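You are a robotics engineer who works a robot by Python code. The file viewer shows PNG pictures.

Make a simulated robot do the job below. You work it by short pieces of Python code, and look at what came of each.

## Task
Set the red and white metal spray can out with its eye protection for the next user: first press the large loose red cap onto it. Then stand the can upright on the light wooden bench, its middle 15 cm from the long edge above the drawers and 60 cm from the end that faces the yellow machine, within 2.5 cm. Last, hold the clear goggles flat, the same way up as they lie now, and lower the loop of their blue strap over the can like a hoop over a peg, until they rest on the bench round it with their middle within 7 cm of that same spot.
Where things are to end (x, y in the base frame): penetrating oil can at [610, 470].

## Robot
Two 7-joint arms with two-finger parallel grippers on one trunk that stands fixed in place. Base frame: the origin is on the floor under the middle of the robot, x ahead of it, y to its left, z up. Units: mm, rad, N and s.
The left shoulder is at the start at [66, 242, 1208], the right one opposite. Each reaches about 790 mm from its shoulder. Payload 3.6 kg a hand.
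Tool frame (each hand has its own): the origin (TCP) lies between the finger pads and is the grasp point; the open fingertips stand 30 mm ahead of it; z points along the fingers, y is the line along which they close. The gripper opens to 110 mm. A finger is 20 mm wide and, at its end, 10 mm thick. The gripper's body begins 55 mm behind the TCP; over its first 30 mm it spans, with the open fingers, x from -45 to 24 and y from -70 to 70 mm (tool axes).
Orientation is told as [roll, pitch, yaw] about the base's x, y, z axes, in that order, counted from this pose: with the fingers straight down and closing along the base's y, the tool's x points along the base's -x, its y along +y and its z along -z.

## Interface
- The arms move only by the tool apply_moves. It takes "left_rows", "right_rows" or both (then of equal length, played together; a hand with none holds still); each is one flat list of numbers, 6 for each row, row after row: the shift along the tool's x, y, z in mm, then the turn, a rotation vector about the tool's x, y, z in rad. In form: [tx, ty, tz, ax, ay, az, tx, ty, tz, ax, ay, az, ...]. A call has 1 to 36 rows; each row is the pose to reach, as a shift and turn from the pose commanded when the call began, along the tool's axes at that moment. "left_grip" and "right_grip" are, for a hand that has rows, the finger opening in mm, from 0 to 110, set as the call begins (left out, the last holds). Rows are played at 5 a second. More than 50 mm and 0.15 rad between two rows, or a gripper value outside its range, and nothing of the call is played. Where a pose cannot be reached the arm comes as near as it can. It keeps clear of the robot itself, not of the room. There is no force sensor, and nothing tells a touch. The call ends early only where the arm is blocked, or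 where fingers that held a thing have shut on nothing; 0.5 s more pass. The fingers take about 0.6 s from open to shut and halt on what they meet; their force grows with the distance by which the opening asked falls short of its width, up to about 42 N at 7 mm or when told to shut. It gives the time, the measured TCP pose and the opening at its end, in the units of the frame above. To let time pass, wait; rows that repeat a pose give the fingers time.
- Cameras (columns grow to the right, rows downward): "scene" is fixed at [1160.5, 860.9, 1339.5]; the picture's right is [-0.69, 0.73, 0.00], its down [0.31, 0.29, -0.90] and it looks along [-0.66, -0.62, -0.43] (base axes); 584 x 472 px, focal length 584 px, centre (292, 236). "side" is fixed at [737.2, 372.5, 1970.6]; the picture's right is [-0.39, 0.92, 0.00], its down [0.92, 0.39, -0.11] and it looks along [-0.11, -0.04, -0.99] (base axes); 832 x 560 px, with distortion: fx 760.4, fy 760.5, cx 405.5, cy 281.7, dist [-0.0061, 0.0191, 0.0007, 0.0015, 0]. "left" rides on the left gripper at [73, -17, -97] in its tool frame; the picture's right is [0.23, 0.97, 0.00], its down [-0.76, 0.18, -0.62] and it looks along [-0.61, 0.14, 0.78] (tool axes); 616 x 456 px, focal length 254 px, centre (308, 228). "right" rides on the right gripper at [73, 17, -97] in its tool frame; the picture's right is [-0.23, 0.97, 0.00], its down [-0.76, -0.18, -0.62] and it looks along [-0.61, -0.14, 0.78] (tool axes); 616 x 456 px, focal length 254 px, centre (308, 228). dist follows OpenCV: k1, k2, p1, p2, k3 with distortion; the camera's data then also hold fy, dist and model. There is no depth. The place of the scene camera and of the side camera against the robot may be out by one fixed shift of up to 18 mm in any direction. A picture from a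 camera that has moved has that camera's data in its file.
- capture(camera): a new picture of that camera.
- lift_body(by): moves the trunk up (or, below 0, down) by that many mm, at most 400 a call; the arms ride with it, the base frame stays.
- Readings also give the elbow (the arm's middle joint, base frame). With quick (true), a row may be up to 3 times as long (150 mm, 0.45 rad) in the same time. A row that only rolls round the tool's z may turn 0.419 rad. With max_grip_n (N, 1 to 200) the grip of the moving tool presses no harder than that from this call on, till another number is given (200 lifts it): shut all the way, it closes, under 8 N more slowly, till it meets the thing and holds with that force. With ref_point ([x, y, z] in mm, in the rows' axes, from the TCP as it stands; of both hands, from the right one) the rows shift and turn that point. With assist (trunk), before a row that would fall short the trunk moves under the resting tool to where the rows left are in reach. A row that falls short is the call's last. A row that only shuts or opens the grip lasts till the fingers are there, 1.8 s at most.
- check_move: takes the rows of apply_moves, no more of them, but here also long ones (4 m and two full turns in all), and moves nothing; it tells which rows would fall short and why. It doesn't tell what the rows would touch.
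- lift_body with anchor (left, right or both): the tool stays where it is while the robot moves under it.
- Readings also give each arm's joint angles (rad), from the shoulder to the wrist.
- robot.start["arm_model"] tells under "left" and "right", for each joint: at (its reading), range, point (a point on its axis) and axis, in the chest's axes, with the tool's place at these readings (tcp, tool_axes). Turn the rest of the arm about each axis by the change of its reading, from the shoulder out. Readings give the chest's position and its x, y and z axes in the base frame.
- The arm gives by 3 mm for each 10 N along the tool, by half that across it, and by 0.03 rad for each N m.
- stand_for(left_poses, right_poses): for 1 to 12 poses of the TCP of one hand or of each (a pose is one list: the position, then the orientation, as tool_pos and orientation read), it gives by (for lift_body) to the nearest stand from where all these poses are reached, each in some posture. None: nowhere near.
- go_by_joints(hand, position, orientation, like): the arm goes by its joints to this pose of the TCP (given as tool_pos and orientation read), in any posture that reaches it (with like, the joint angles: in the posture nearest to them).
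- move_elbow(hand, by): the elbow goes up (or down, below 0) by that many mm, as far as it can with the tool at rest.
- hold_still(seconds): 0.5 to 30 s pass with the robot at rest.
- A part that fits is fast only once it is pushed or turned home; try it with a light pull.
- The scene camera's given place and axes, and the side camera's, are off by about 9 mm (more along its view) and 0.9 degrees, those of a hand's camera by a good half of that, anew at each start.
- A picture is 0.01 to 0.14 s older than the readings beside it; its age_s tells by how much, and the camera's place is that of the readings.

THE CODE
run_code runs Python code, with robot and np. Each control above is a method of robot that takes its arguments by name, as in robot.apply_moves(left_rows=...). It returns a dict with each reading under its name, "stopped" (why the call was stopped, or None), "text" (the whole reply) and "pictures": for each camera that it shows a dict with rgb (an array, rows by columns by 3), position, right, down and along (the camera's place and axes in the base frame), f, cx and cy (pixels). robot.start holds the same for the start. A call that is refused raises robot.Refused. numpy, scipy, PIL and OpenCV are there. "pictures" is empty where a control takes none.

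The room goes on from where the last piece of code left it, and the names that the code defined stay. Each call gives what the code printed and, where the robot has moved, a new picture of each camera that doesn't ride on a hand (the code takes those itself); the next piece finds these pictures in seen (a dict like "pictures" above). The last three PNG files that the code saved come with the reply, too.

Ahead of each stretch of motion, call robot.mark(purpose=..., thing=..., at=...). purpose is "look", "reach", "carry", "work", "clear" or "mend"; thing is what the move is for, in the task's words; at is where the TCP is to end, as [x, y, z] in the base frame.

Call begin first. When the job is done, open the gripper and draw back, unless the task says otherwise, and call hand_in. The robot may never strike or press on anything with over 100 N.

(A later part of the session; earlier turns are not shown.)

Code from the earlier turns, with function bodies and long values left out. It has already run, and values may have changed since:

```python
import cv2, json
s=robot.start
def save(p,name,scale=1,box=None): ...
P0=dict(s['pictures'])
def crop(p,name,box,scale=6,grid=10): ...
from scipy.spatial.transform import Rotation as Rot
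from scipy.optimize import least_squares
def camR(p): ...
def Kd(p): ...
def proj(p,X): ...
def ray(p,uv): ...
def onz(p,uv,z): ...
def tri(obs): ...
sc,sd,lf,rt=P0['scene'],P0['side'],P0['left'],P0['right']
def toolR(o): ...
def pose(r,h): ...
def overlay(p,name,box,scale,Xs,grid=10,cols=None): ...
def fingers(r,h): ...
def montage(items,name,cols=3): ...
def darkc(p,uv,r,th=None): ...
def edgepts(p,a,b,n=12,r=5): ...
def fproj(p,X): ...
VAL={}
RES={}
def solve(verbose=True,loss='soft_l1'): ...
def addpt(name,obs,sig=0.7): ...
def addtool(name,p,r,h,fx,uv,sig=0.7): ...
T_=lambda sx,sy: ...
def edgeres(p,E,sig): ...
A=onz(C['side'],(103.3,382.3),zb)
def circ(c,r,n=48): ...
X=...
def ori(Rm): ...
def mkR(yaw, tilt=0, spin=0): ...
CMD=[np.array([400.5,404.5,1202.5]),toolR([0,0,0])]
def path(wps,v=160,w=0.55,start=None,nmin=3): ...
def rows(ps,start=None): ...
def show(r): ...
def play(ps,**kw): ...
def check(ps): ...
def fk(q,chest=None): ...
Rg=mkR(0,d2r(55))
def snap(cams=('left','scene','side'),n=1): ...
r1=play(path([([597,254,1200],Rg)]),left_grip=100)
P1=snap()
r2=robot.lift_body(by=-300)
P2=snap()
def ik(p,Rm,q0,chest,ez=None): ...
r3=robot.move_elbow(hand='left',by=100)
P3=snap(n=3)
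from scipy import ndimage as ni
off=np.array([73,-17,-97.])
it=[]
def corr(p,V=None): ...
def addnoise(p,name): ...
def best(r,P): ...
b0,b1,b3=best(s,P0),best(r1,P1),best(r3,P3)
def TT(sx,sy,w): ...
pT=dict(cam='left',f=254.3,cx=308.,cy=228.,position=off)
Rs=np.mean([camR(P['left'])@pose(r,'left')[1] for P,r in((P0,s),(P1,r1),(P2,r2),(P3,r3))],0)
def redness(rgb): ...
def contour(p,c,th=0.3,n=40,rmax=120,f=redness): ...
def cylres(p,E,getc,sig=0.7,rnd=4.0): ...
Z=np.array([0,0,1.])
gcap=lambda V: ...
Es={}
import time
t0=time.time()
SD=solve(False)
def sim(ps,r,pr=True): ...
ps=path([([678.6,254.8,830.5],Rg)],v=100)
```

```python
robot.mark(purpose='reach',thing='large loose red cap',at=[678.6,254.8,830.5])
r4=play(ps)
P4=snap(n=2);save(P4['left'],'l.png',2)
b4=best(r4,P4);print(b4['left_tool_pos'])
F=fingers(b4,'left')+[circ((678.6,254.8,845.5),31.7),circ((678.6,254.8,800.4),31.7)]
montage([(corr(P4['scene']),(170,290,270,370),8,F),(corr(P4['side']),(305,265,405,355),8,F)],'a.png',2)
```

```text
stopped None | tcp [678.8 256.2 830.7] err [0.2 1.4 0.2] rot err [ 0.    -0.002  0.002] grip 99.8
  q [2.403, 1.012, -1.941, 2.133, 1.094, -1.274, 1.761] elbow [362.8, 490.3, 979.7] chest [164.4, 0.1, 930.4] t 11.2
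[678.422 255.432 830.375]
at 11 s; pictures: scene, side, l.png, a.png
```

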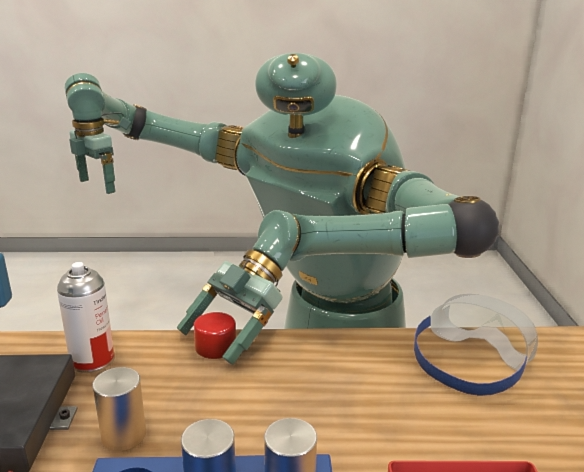

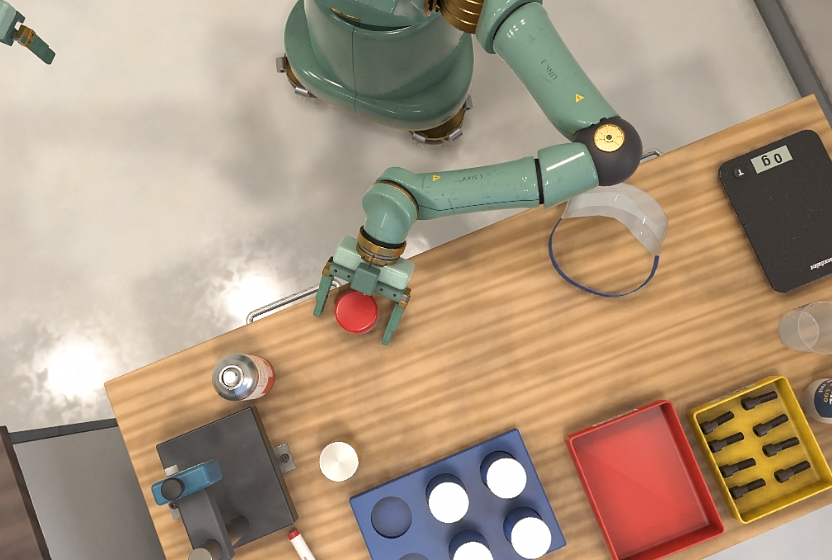

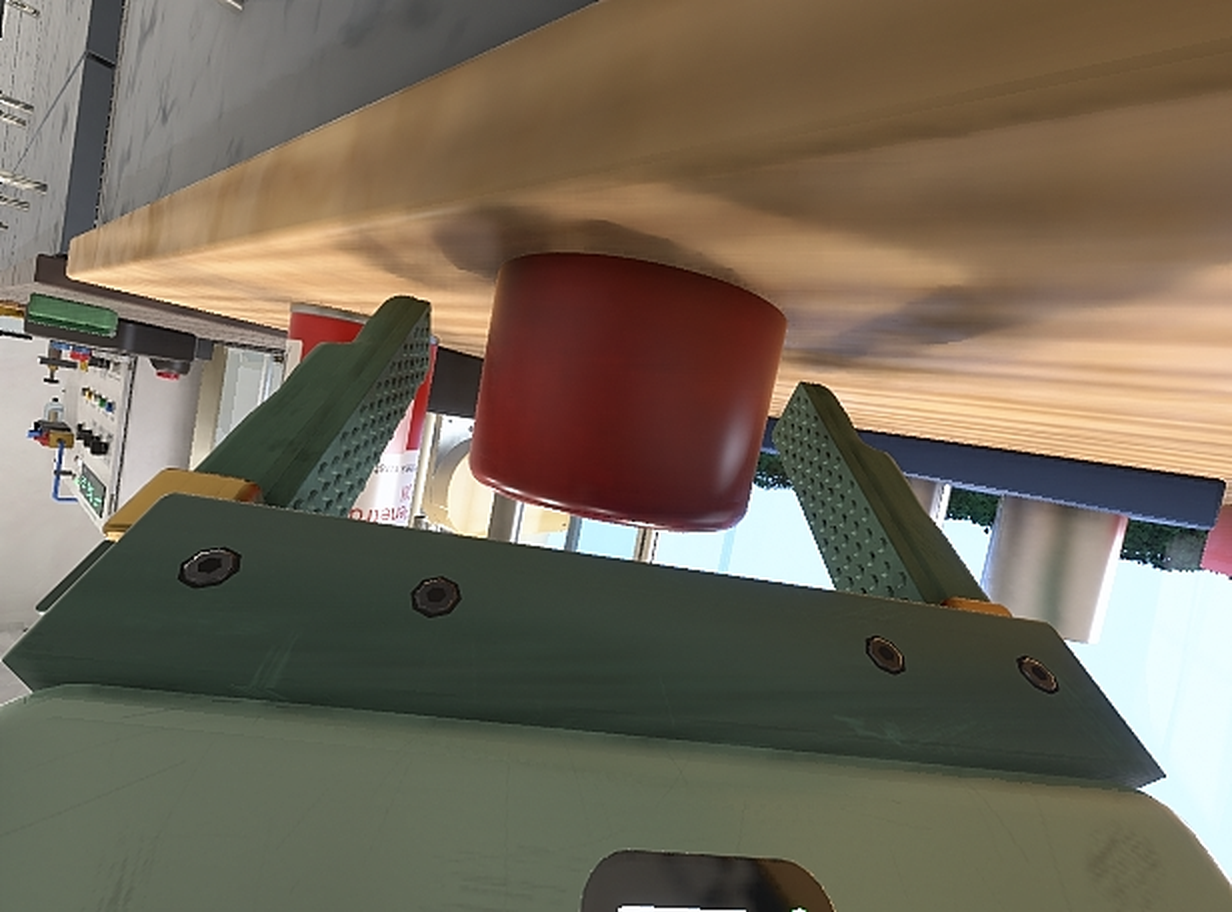

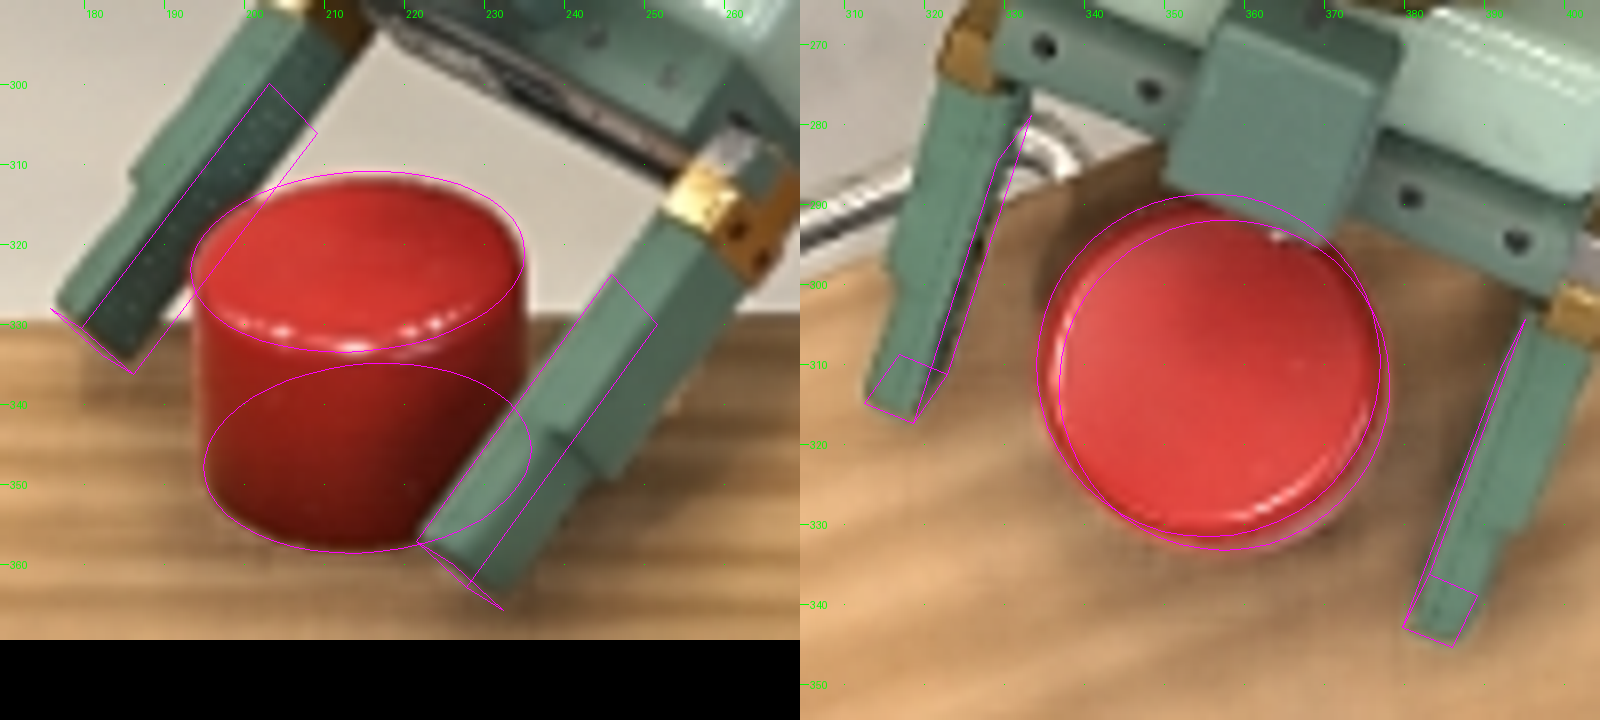

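```python
r5=play([(CMD[0],CMD[1])],left_grip=0)
P5=snap(('left',))
if 58<r5['left_gripper_width']<66:
    robot.mark(purpose='carry',thing='large loose red cap',at=[829,147,1002])
    ps=path([([688,248,900],Rg),([738,212,988],Rg),([790,175,1006],Rg),([829,147.2,1002],Rg)],v=150)
    r6=play(ps)
    P6=snap(n=3);save(P6['left'],'l.png',2)
    b6=best(r6,P6);print(b6['left_tool_pos'])
```

```text
stopped None | tcp [678.3 256.3 831.2] err [-0.3  1.5  0.7] rot err [-0.001  0.002  0.003] grip 64.9
  q [2.405, 1.014, -1.939, 2.133, 1.101, -1.276, 1.759] elbow [362.8, 490.3, 979.7] chest [164.5, 0.2, 930.4] t 12.3
stopped None | tcp [ 830.   147.9 1000.8] err [ 1.   0.7 -1.2] rot err [ 0.001 -0.009  0.005] grip 64.9
  q [2.531, 0.368, -1.791, 1.166, 1.606, -1.236, 1.276] elbow [454.1, 329.1, 1053.0] chest [164.9, -1.6, 928.5] t 15.5
[ 828.802  147.147 1001.241]
at 15 s; pictures: scene, side, l.png
```

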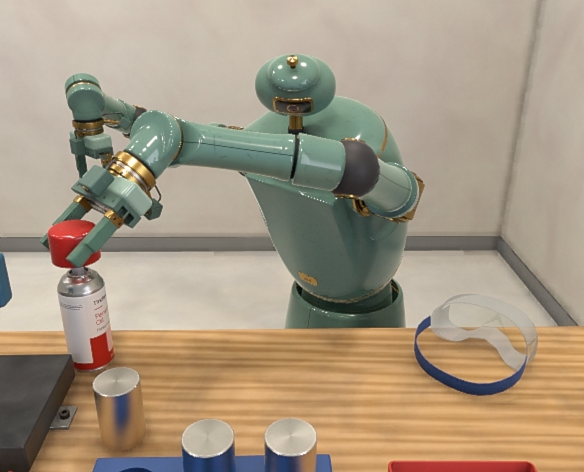

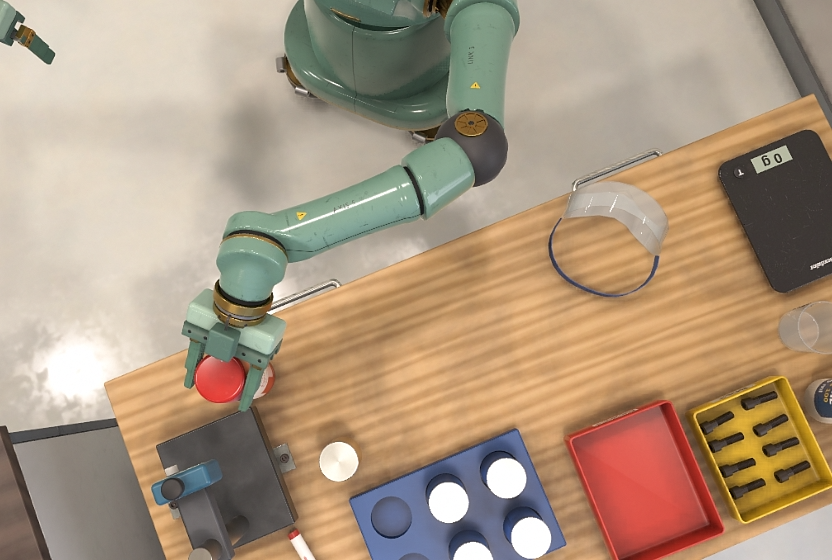

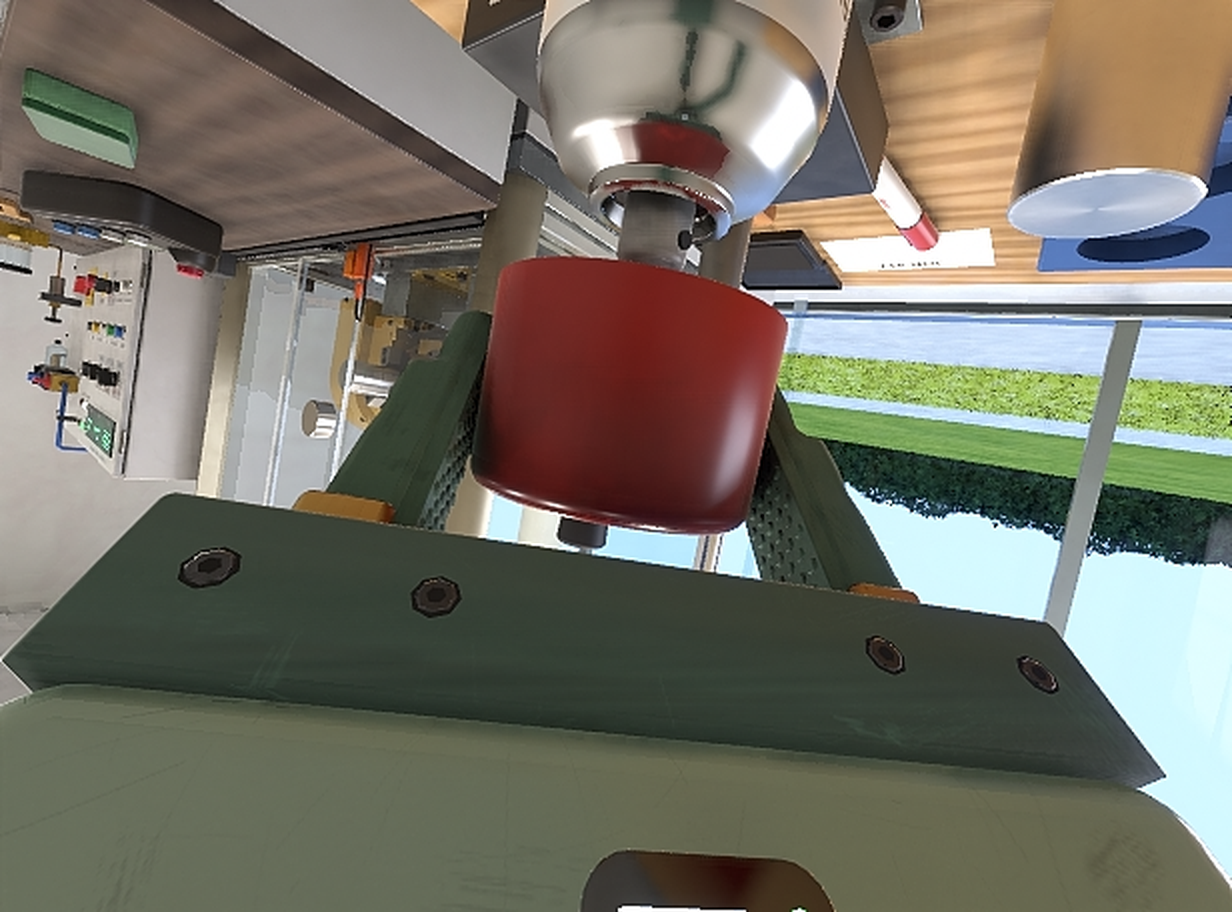

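```python
addnoise(P4['left'],'n4');addnoise(P6['left'],'n6')
def redmask(p,th=0.22):
    g=p['rgb'].astype(float);m=(redness(p['rgb'])>th)&((g[...,1]-g[...,2])<0.25*(g[...,0]-g[...,1])+3)
    return m
def contour2(p,c,th=0.25,n=36,rmax=130,skip=()):
    m=redmask(p,th);lab,_=ni.label(m);m=lab==lab[int(c[1]),int(c[0])]
    ys,xs=np.nonzero(m);hull=cv2.convexHull(np.c_[xs,ys].astype(np.int32));H=np.zeros(m.shape,np.uint8);cv2.fillPoly(H,[hull],1)
    g=p['rgb'].astype(float);F=g[...,0]-2*g[...,1]+g[...,2]
    out=[]
    for a in np.linspace(0,2*np.pi,n,endpoint=False):
        if any(lo<=np.degrees(a)<=hi for lo,hi in skip): continue
        rr=np.arange(3,rmax,0.1);co=[c[1]+rr*np.sin(a),c[0]+rr*np.cos(a)]
        k=np.argmax(ni.map_coordinates(H.astype(float),co,order=1)<0.5)
        if ni.map_coordinates(m.astype(float),co,order=1)[max(k-15,0)]<0.5: continue
        V=np.array([ni.map_coordinates(g[...,j],co,order=3) for j in range(3)]);G=np.linalg.norm(ni.gaussian_filter1d(V,5,axis=1,order=1),axis=0)
        k=k-18+G[k-18:k+18].argmax();out.append((co[1][k],co[0][k]))
    return np.array(out)
for nm,p,c,sk in(('sc',P3['scene'],(214,340),()),('sd',P3['side'],(356,311),[(0,80)]),('l3',P3['left'],(315,85),()),('l4',P4['left'],(312,195),())):
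    Es[nm]=contour2(p,c,n=24,skip=sk);RES['capsil_'+nm]=cylres(p,Es[nm],gcap,0.8)
addpt('steel',[(P6['left'],(552.7,102))],0.7);addpt('bolt',[(P6['left'],(442.7,9.3))],1)
SD=solve(False)
def rep(keys):
    for k in keys:print(k,VAL[k],SD[k])
    for k,f in RES.items():
        e=np.ravel(f(VAL))
        if np.abs(e).max()>1.3: print(k,e.round(1))
rep(('c_left','n3','n4','n6','cap','zb','nozzle'))
E6={'left':contour2(P6['left'],(312,195)),'scene':contour2(P6['scene'],(68,238),n=48,skip=[(0,85),(345,360)]),'side':contour2(P6['side'],(218,380),skip=[(0,50),(170,360)])}
def fitcap(P,E,x0):
    g=lambda V:(V['x'][:3],np.r_[V['x'][3:],1]/np.linalg.norm(np.r_[V['x'][3:],1]),VAL['cap'][2],VAL['cap'][3])
    fs=[cylres(P[c],E[c],g) for c in E]
    r=least_squares(lambda x:np.concatenate([f({**VAL,'x':x}) for f in fs]),x0,loss='soft_l1',x_scale='jac');print(r.x,r.fun.round(1));return r.x
x6=fitcap(P6,E6,np.array([829,147,971,0,0.]));fitcap(P6,{'left':E6['left']},x6)
cx,cy=VAL['nozzle'][:2];rc=VAL['cap'][2]
X=[circ((cx,cy,928),31.7),circ((cx,cy,949),16),circ((cx,cy,961),8),circ(x6[:3],rc),circ(x6[:3]+[0,0,42],rc)]
montage([(corr(P6['scene']),(30,205,130,310),8,X),(corr(P6['side']),(180,330,280,420),8,X)],'a.png',2)
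overlay(corr(P6['left']),'b.png',(220,0,440,280),5,X)
```

```text
c_left [ 0.    -0.007 -0.002 -1.581  1.592  5.569] [0.002 0.002 0.002 0.422 0.513 0.545]
n3 [ 0.04   0.3   -0.828 -0.     0.001  0.   ] [0.641 0.506 0.631 0.001 0.001 0.001]
n4 [-0.052 -0.204  0.909 -0.    -0.    -0.   ] [0.572 0.513 0.602 0.001 0.001 0.001]
n6 [ 0.714 -0.147  0.125  0.    -0.    -0.001] [0.756 0.709 0.692 0.001 0.001 0.001]
cap [678.444 254.715  31.598  44.897] [0.679 0.485 0.158 0.294]
zb [800.126] [0.684]
nozzle [828.823 146.955 960.064] [0.792 0.769 0.904]
prior_scene [-1.5 -0.9  0.8 -0.1  0.3  0.6]
prior_left [ 0.  -1.  -0.3 -0.4  0.4  1.4]
steel_scene_1157 [1.4 0.4]
capsil_sd [-1.1 -0.7  0.3  0.2  0.1  0.4 -1.6  0.5  0.2  0.2  0.2  0.   0.2 -1.4  0.1  0.  -0.1 -0.1]
capsil_l3 [-0.1 -0.2  0.  -0.3 -0.   1.9  0.3 -0.1 -0.1 -0.3 -0.6 -0.   0.1  0.2 -0.1  0.1  0.1 -0.2 -0.1  0.2 -0.   0.4  0.5 -0.8]
capsil_l4 [ 1.7  1.  -3.5 -1.9  0.6 -0.1 -0.  -0.1  1.3  0.4  0.5 -2.2 -0.1 -0.4 -0.  -0.3 -0.5  0.2  0.4  0.2]
bolt_left_1059 [ 1.7 -0.2]
[828.061 146.354 970.648   0.029   0.017] [ 1.5  0.8  0.7  0.2 -0.1 -1.1  0.3  0.5  0.1 -1.2  0.5 -1.3 -0.2  0.3 -2.6 -1.   0.9  0.9  1.   2.2  0.7 -0.8 -0.5 -0.1  0.3 -0.5  0.3 -0.2 -0.4
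 -0.8  0.3 -0.   1.3  0.4 -0.3 -0.3 -0.2  0.   0.6  0.9  0.6  0.9  0.5  1.1  0.7  1.   2.1 -0.9 -0.2 -0.2 -0.2 -0.2  0.9 -0.   0.2  0.3  0.3  0.4
  0.6  0.3  0.1  0.1  0.4 -0.4 -0.6 -0.8 -0.2 -0.3  0.  -0.5 -0.5 -0.1 -0.3 -0.2 -0.4 -0.2 -0.2 -0.1  1.7]
[827.526 146.223 970.334   0.045   0.024] [ 1.2  0.6  0.5 -0.  -0.3 -0.7  0.5  0.5 -0.2 -1.5  0.2 -1.5 -0.3  0.3 -2.1 -0.8  1.   0.8  0.8  1.8  0.2 -1.5 -0.5  0.4 -0.3 -0.1 -0.3 -0.1 -0.6
 -0.7 -0.  -0.7  1.   0.1]
at 15 s; pictures: a.png, b.png
```

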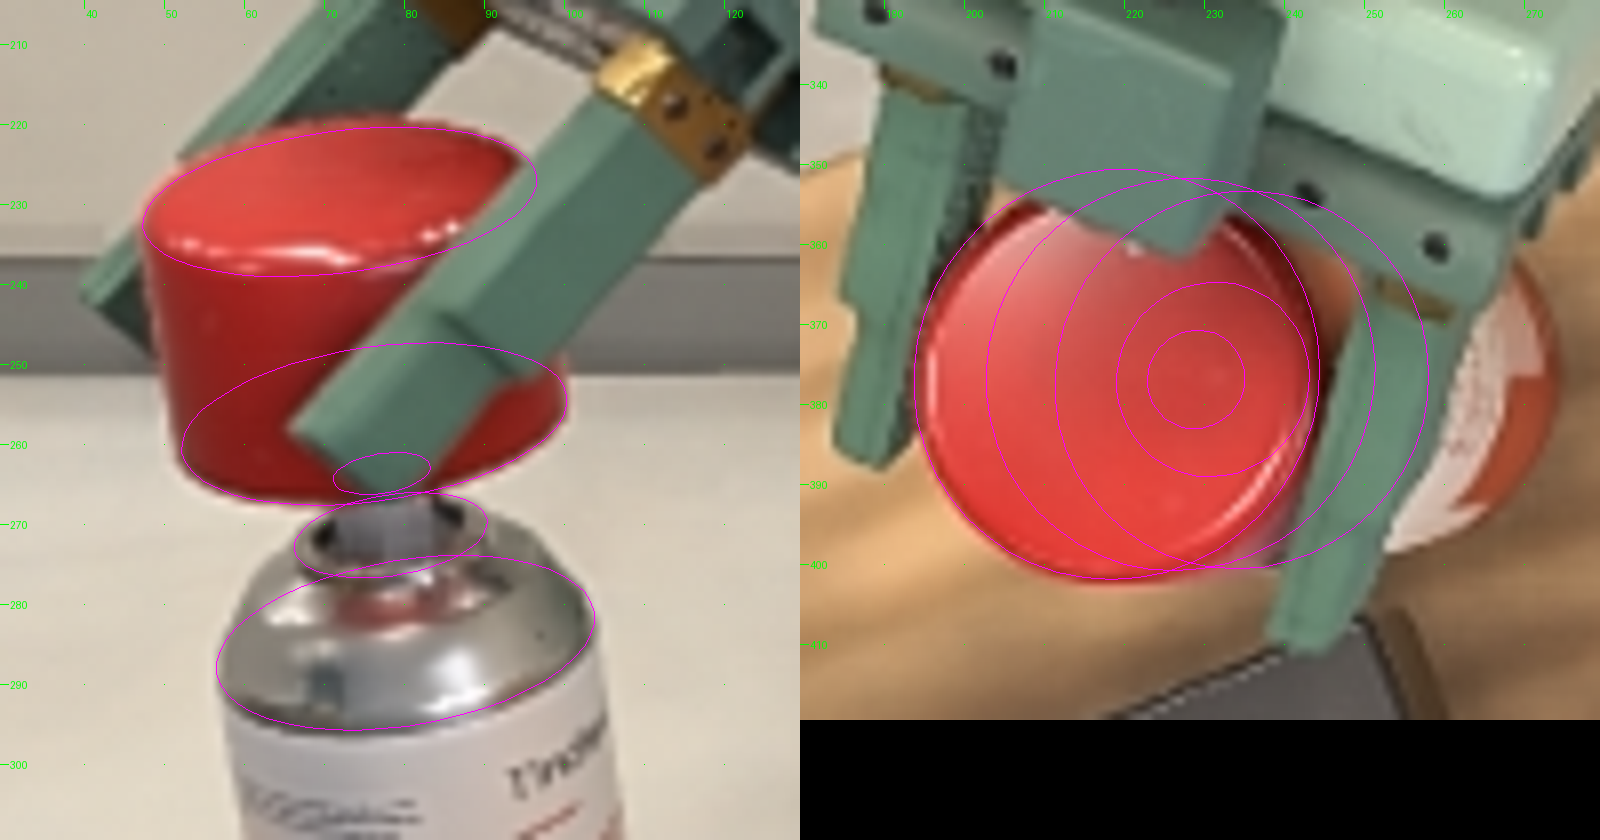

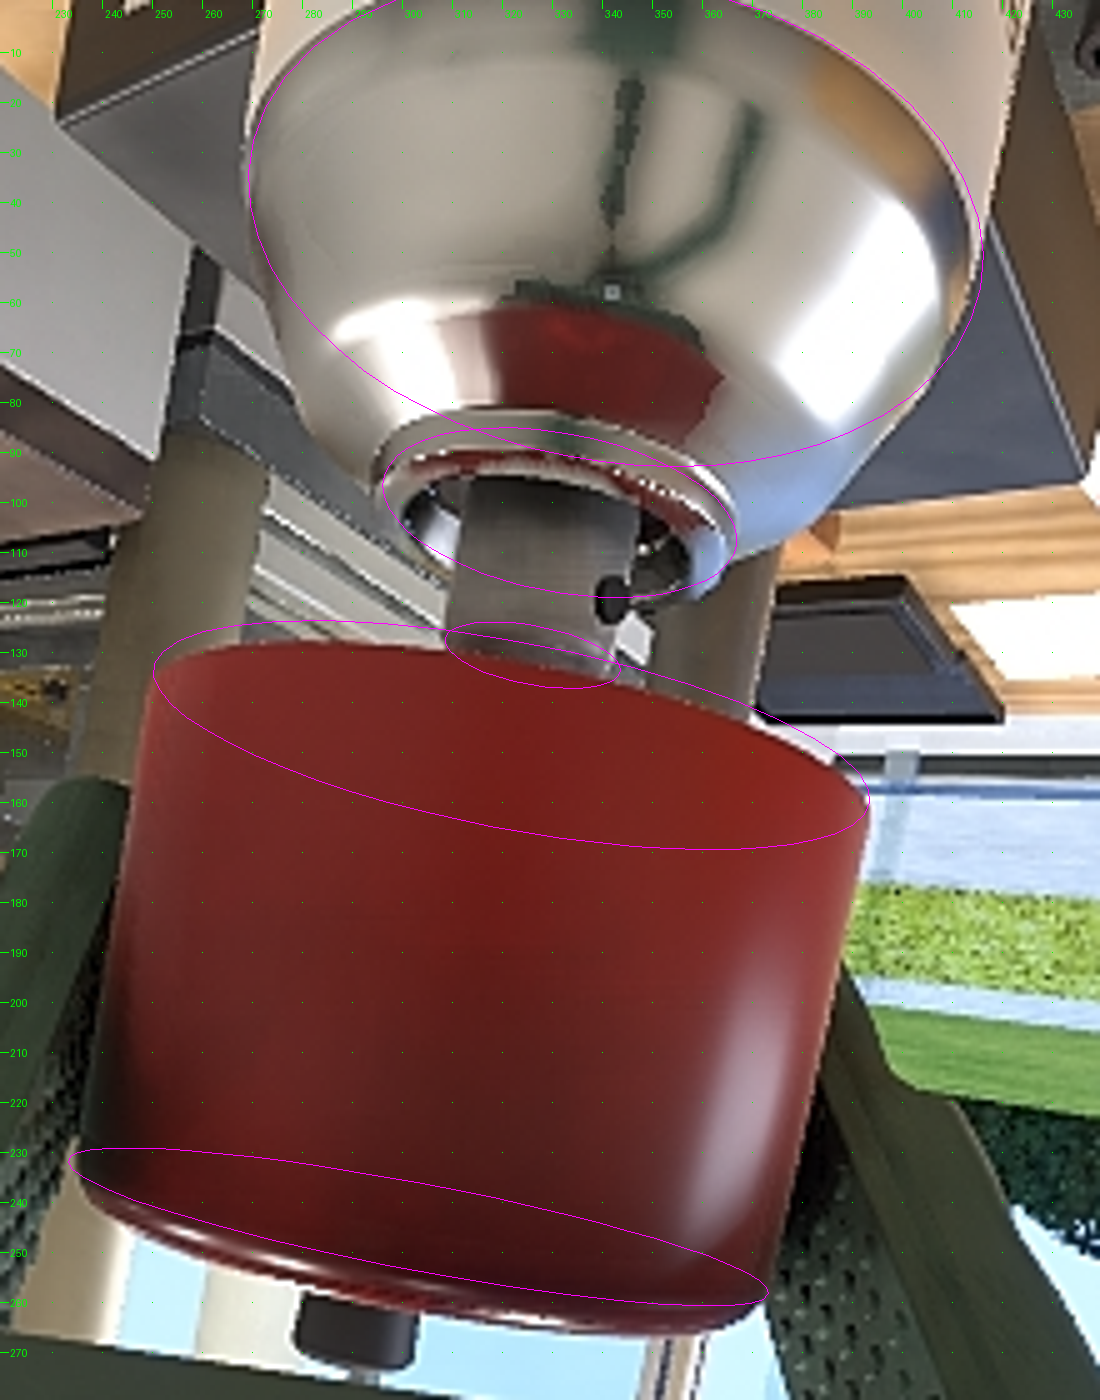

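```python
x4=fitcap(P4,{'left':contour2(P4['left'],(312,195))},np.array([678.5,254.7,800,0,0.]))
x5=fitcap(P5,{'left':contour2(P5['left'],(312,195))},np.array([678.5,254.7,800,0,0.]))
for P in (P4,P5,P6):
    g=P['left']['rgb'].astype(float);F=(g[...,0]-2*g[...,1]+g[...,2])/(g.sum(2)+1)
    o=[]
    for u in (260,285,320,355,380):
        c=F[115:175,u];o.append(115.5+np.diff(c).argmax())
    for u in (260,285,320,350):
        c=F[235:280,u];o.append(235.5+np.nonzero(c>0.08)[0].max())
    print(o)
montage([(P['left'],(225,115,405,280),4) for P in(P4,P5,P6)],'a.png',3)
```

```text
[678.206 254.486 800.233  -0.005   0.008] [ 0.9  0.6  0.6 -2.4  0.7 -0.1 -0.6 -0.2 -0.9 -1.2  0.5  0.3  1.3  0.3  0.3  0.1  0.  -0.1 -0.3 -0.2 -0.1 -0.5 -0.5 -0.1 -0.3 -0.2]
[678.195 255.423 800.745   0.023   0.012] [ 1.   1.4 -1.6 -2.9 -0.1  0.4  0.5 -0.  -0.7  0.3  0.3 -1.1  0.6  1.8 -3.4 -0.1 -0.3  0.2  0.5 -0.5  0.5 -0.3  0.6 -0.2 -0.3 -0.2]
[np.float64(127.5), np.float64(126.5), np.float64(129.5), np.float64(138.5), np.float64(148.5), np.float64(250.5), np.float64(256.5), np.float64(263.5), np.float64(264.5)]
[np.float64(130.5), np.float64(127.5), np.float64(131.5), np.float64(139.5), np.float64(149.5), np.float64(251.5), np.float64(257.5), np.float64(262.5), np.float64(266.5)]
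[np.float64(130.5), np.float64(128.5), np.float64(131.5), np.float64(139.5), np.float64(142.5), np.float64(251.5), np.float64(259.5), np.float64(264.5), np.float64(266.5)]
at 15 s; pictures: none, as the robot has not moved
```

```python
Rl=Rot.from_rotvec([0.006,-0.022,0]).as_matrix()@Rg
robot.mark(purpose='carry',thing='large loose red cap',at=[829,147.3,962])
r7=play(path([([829,147.3,985],Rl),([829,147.3,962],Rl)],v=35))
P7=snap(n=2);b7=best(r7,P7);print(b7['left_tool_pos'])
def look(P,name='a.png'):
    X=[circ((cx,cy,928),31.7),circ((cx,cy,800.5),31)]
    montage([(corr(P['scene']),(35,225,135,380),6,X),(corr(P['left']),(200,0,450,290),3,X)],name,2)
look(P7)
x7=fitcap(P7,{'left':contour2(P7['left'],(312,195))},np.array([829,147,931,0,0.]))
```

```text
stopped None | tcp [829.9 149.1 963.2] err [0.9 1.8 1.2] rot err [-0.003 -0.002  0.002] grip 64.9
  q [2.484, 0.408, -1.817, 1.267, 1.489, -1.189, 1.368] elbow [451.5, 340.8, 1040.3] chest [164.9, -1.7, 928.4] t 17.4
[828.918 148.187 963.602]
[828.248 148.505 932.087   0.008   0.003] [ 0.9  0.3  0.3 -0.  -0.2 -1.4  0.3 -1.6 -1.5  0.7  1.6 -0.5  0.4 -2.8  0.1  0.7  2.2  0.8 -1.6 -0.2  0.1 -0.6  0.4  0.6  0.4 -0.5 -1.4 -1.6  0.4
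  0.8]
at 17 s; pictures: scene, side, a.png
```

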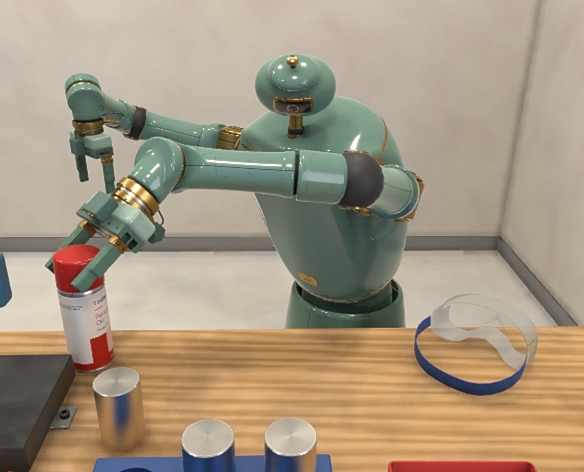

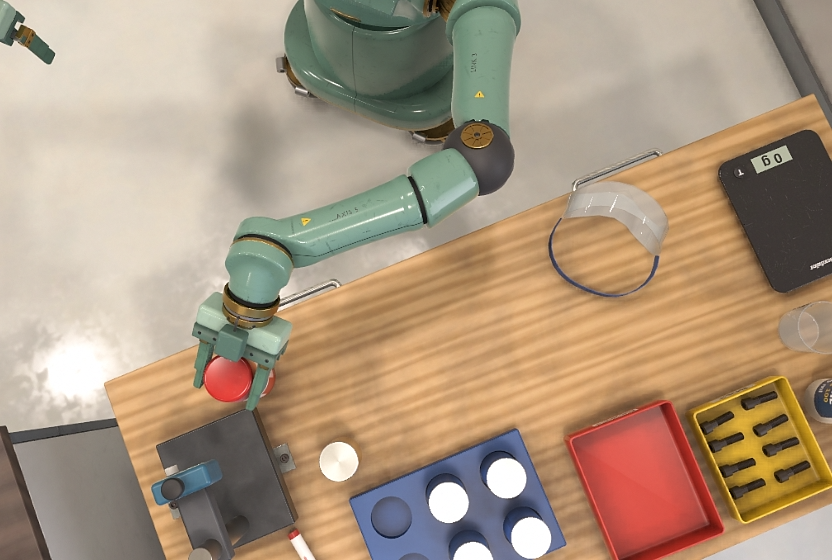

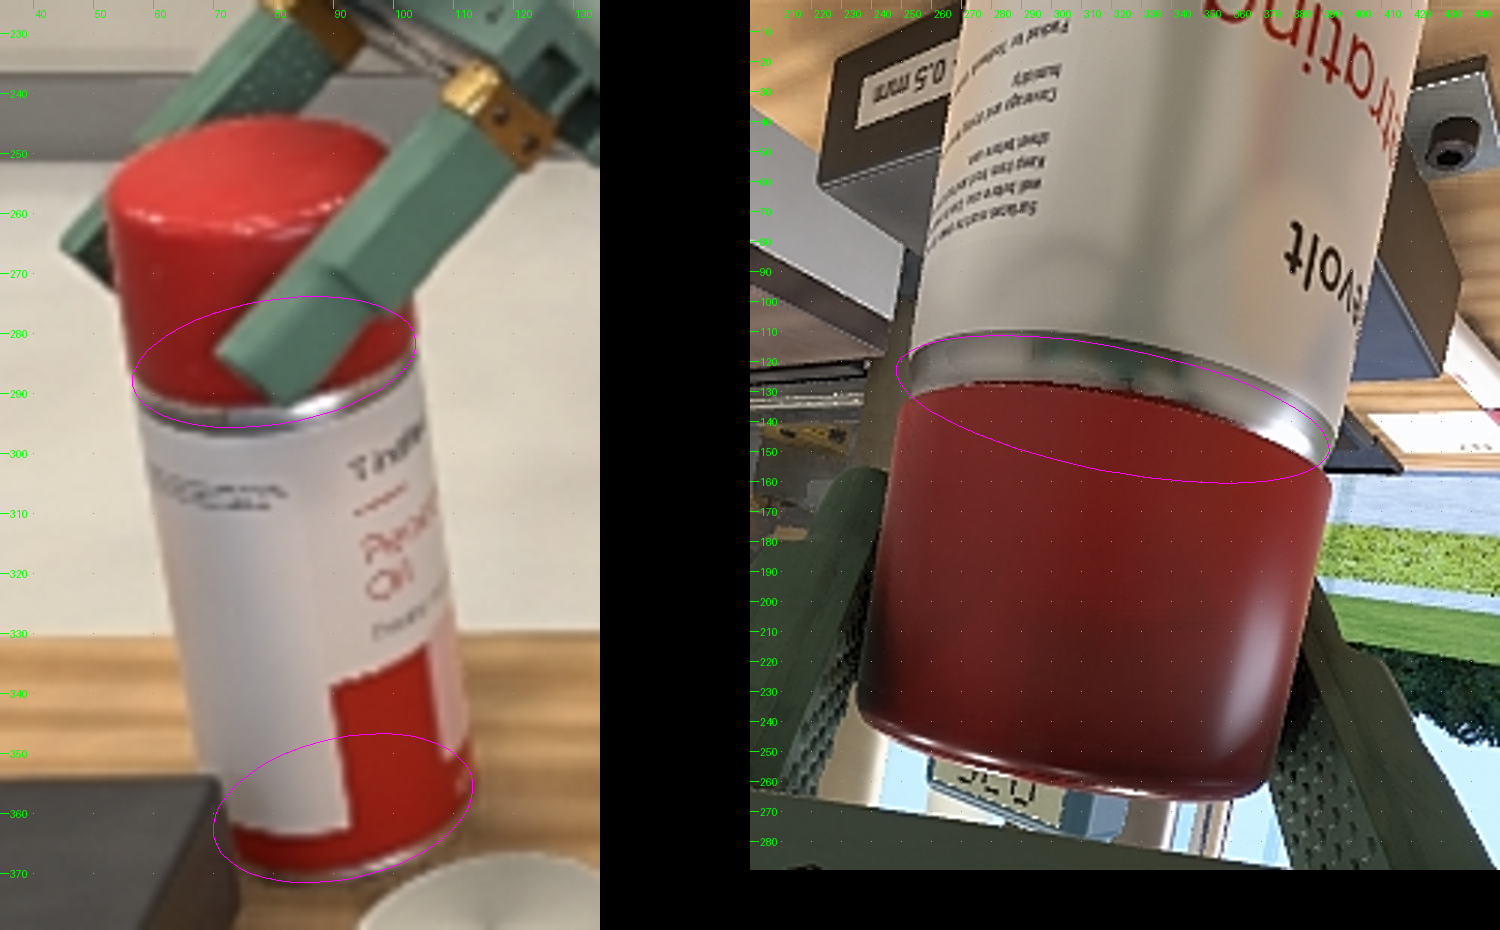

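```python
robot.mark(purpose='work',thing='large loose red cap',at=[829,147.3,956])
r8=play(path([([829,147.3,956],Rl)],v=10))
P8=snap(n=2);b8=best(r8,P8);print(b8['left_tool_pos'])
look(P8)
x8=fitcap(P8,{'left':contour2(P8['left'],(312,195))},np.array([829,147,931,0,0.]))
```

```text
stopped None | tcp [828.3 147.7 961. ] err [-0.7  0.4  5. ] rot err [-0.004 -0.005  0.003] grip 64.9
  q [2.478, 0.412, -1.819, 1.276, 1.478, -1.185, 1.379] elbow [456.0, 342.2, 1037.6] chest [164.4, -1.8, 928.7] t 18.4
[827.716 147.215 960.887]
[827.576 146.595 929.532   0.022   0.018] [ 1.3  0.7  0.4  0.1 -0.2 -0.3  1.2 -1.1 -1.6  0.5 -0.5 -0.7  0.2 -1.3 -0.1  1.6  2.8  1.1 -0.5 -0.1  0.  -0.1  0.3 -0.2 -0.  -0.6 -0.3 -1.5 -1.7
  0.8  0.1]
at 18 s; pictures: scene, side, a.png
```

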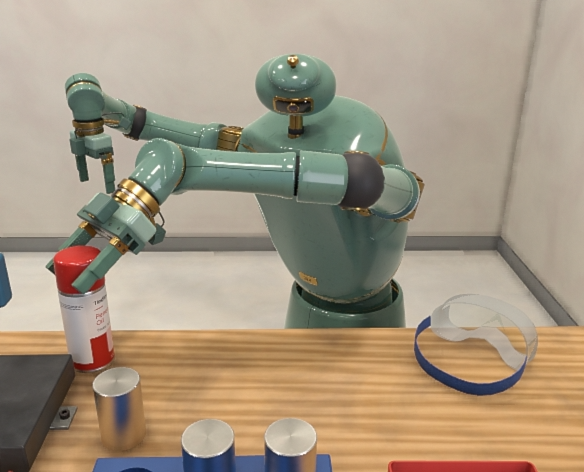

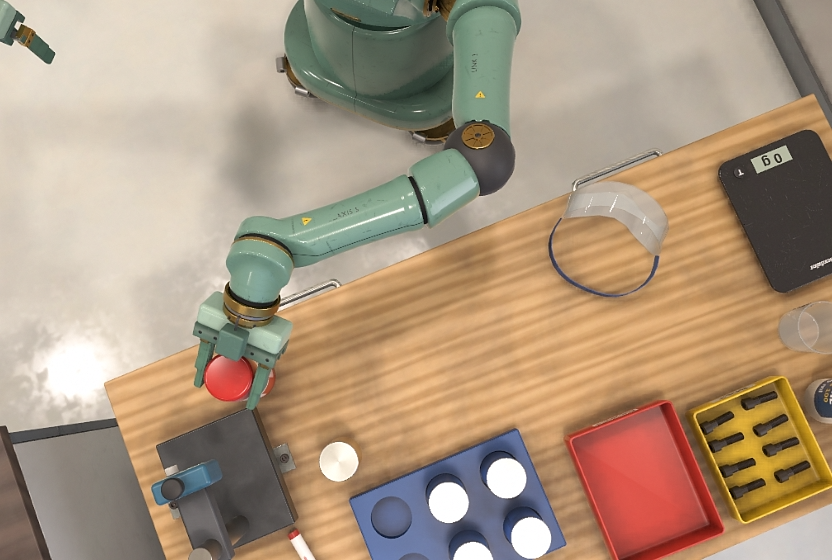

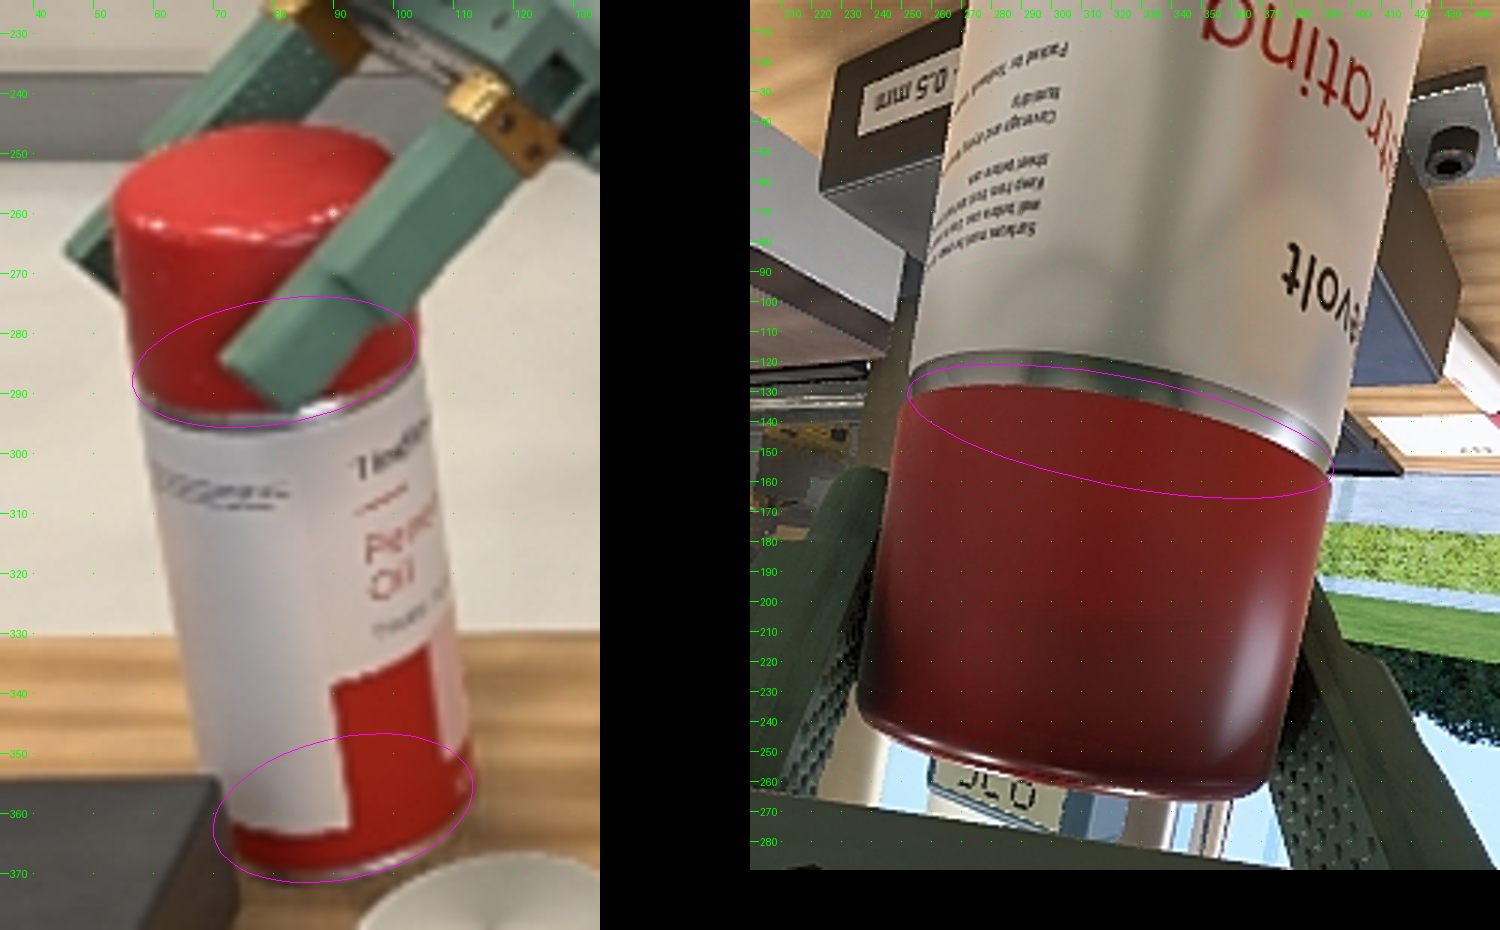

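```python
robot.mark(purpose='work',thing='large loose red cap',at=[830.8,147.3,952.5])
r9=play(path([([830.8,147.3,952.5],Rl)],v=10))
P9=snap(n=2);b9=best(r9,P9);print(b9['left_tool_pos'])
look(P9)
def gap(P):
    g=P['left']['rgb'].astype(float);o=[]
    for u in (265,290,320,350):
        col=g[:,u-1:u+2].mean(1);F=(col[:,0]-2*col[:,1]+col[:,2])/(col.sum(1)+1)
        k=110+np.argmax(F[110:175]>0.2);Y=col[:,1];j=k-30+np.diff(Y[k-30:k-3]).argmin();o.append((int(j),int(k)))
    return o
for P in(P7,P8,P9):print(gap(P))
```

```text
stopped None | tcp [828.7 147.9 960.2] err [-2.1  0.6  7.7] rot err [-0.006 -0.005  0.001] grip 64.9
  q [2.473, 0.41, -1.817, 1.271, 1.477, -1.182, 1.375] elbow [455.5, 338.7, 1038.3] chest [164.5, -0.7, 929.6] t 19.1
[828.656 147.353 960.437]
[(111, 130), (109, 127), (112, 130), (118, 137)]
[(117, 130), (116, 129), (119, 132), (125, 139)]
[(119, 130), (118, 129), (121, 132), (127, 139)]
at 19 s; pictures: scene, side, a.png
```

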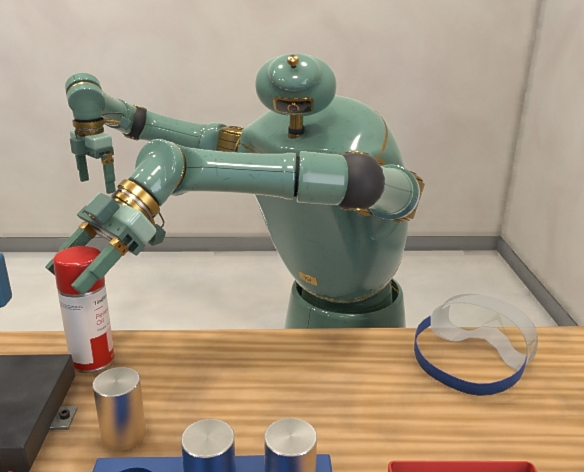

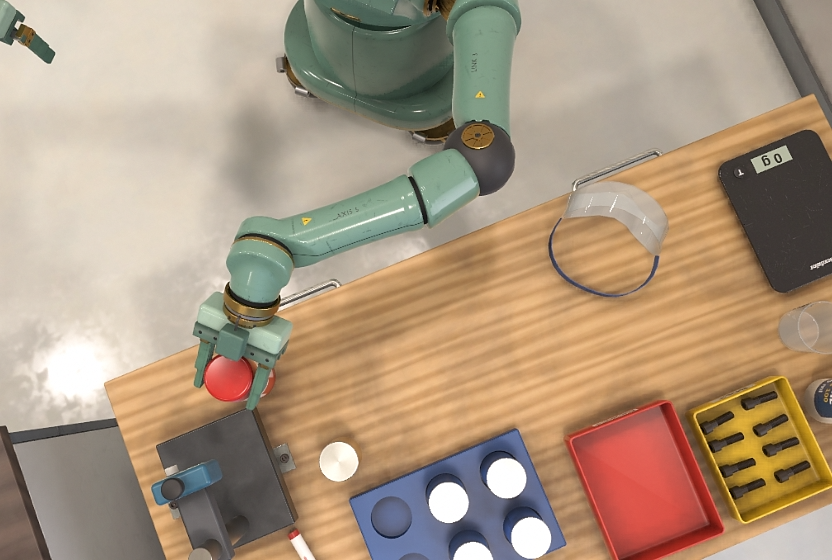

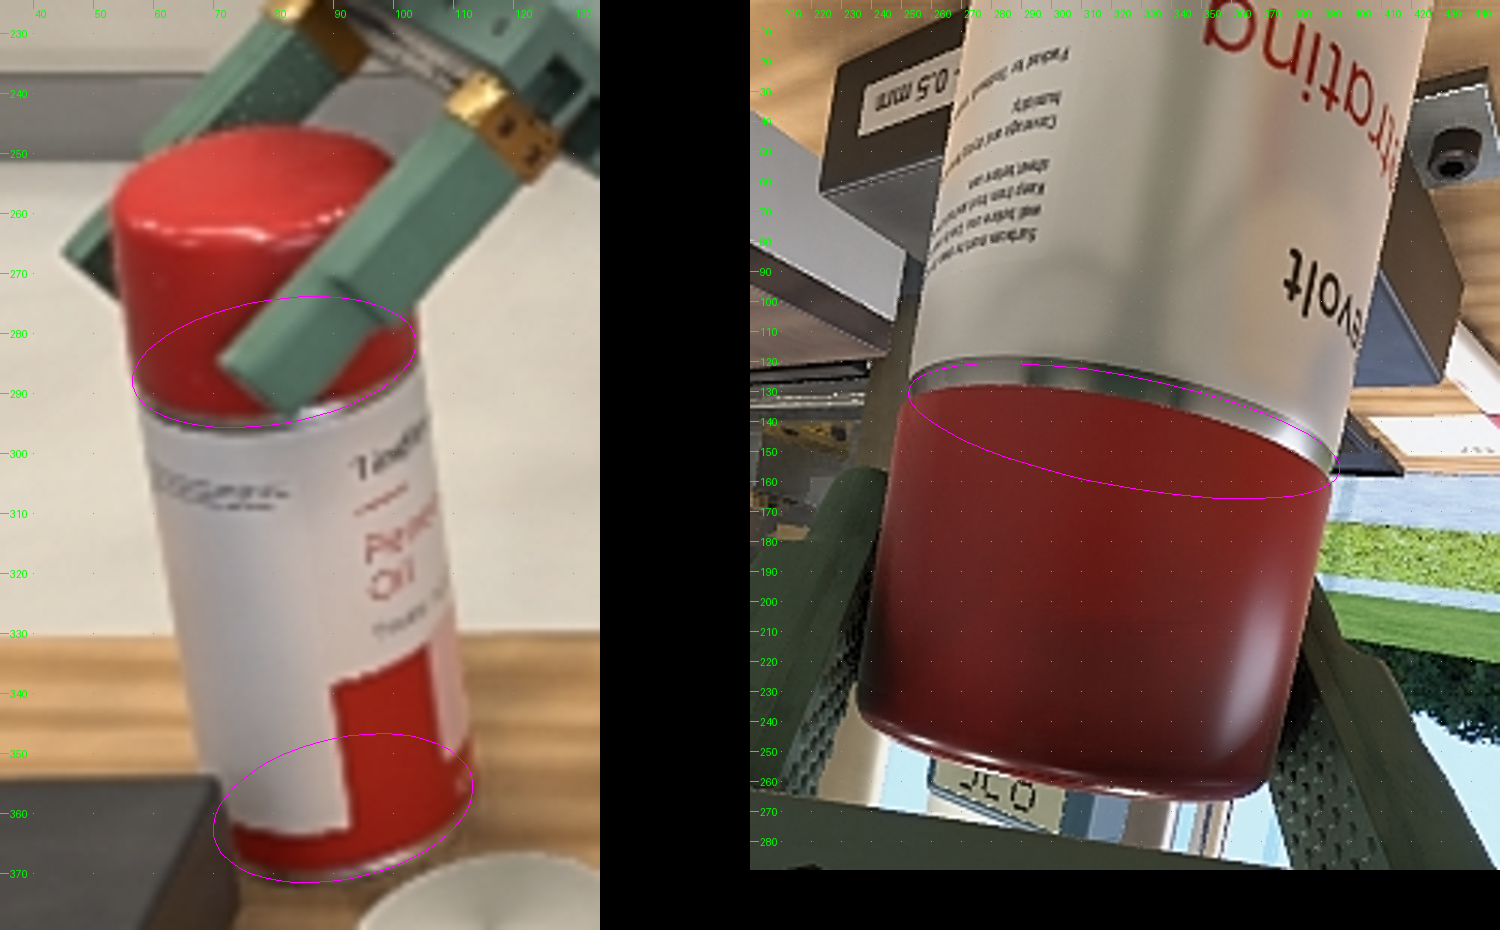

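```python
robot.mark(purpose='work',thing='large loose red cap',at=[828.7,147.3,970])
r10=play(path([([828.7,147.3,961],Rl),([828.7,147.3,970],Rl)],v=20))
P10=snap(n=2);b10=best(r10,P10);print(b10['left_tool_pos'])
look(P10);print(gap(P10))
```

```text
stopped None | tcp [828.4 147.6 968.7] err [-0.3  0.3 -1.3] rot err [ 0.001 -0.002  0.003] grip 64.9
  q [2.487, 0.401, -1.805, 1.253, 1.501, -1.203, 1.354] elbow [453.0, 338.4, 1042.2] chest [166.1, -0.0, 929.9] t 20.6
[828.568 147.41  969.87 ]
[(119, 130), (117, 129), (119, 133), (126, 140)]
at 21 s; pictures: scene, side, a.png
```

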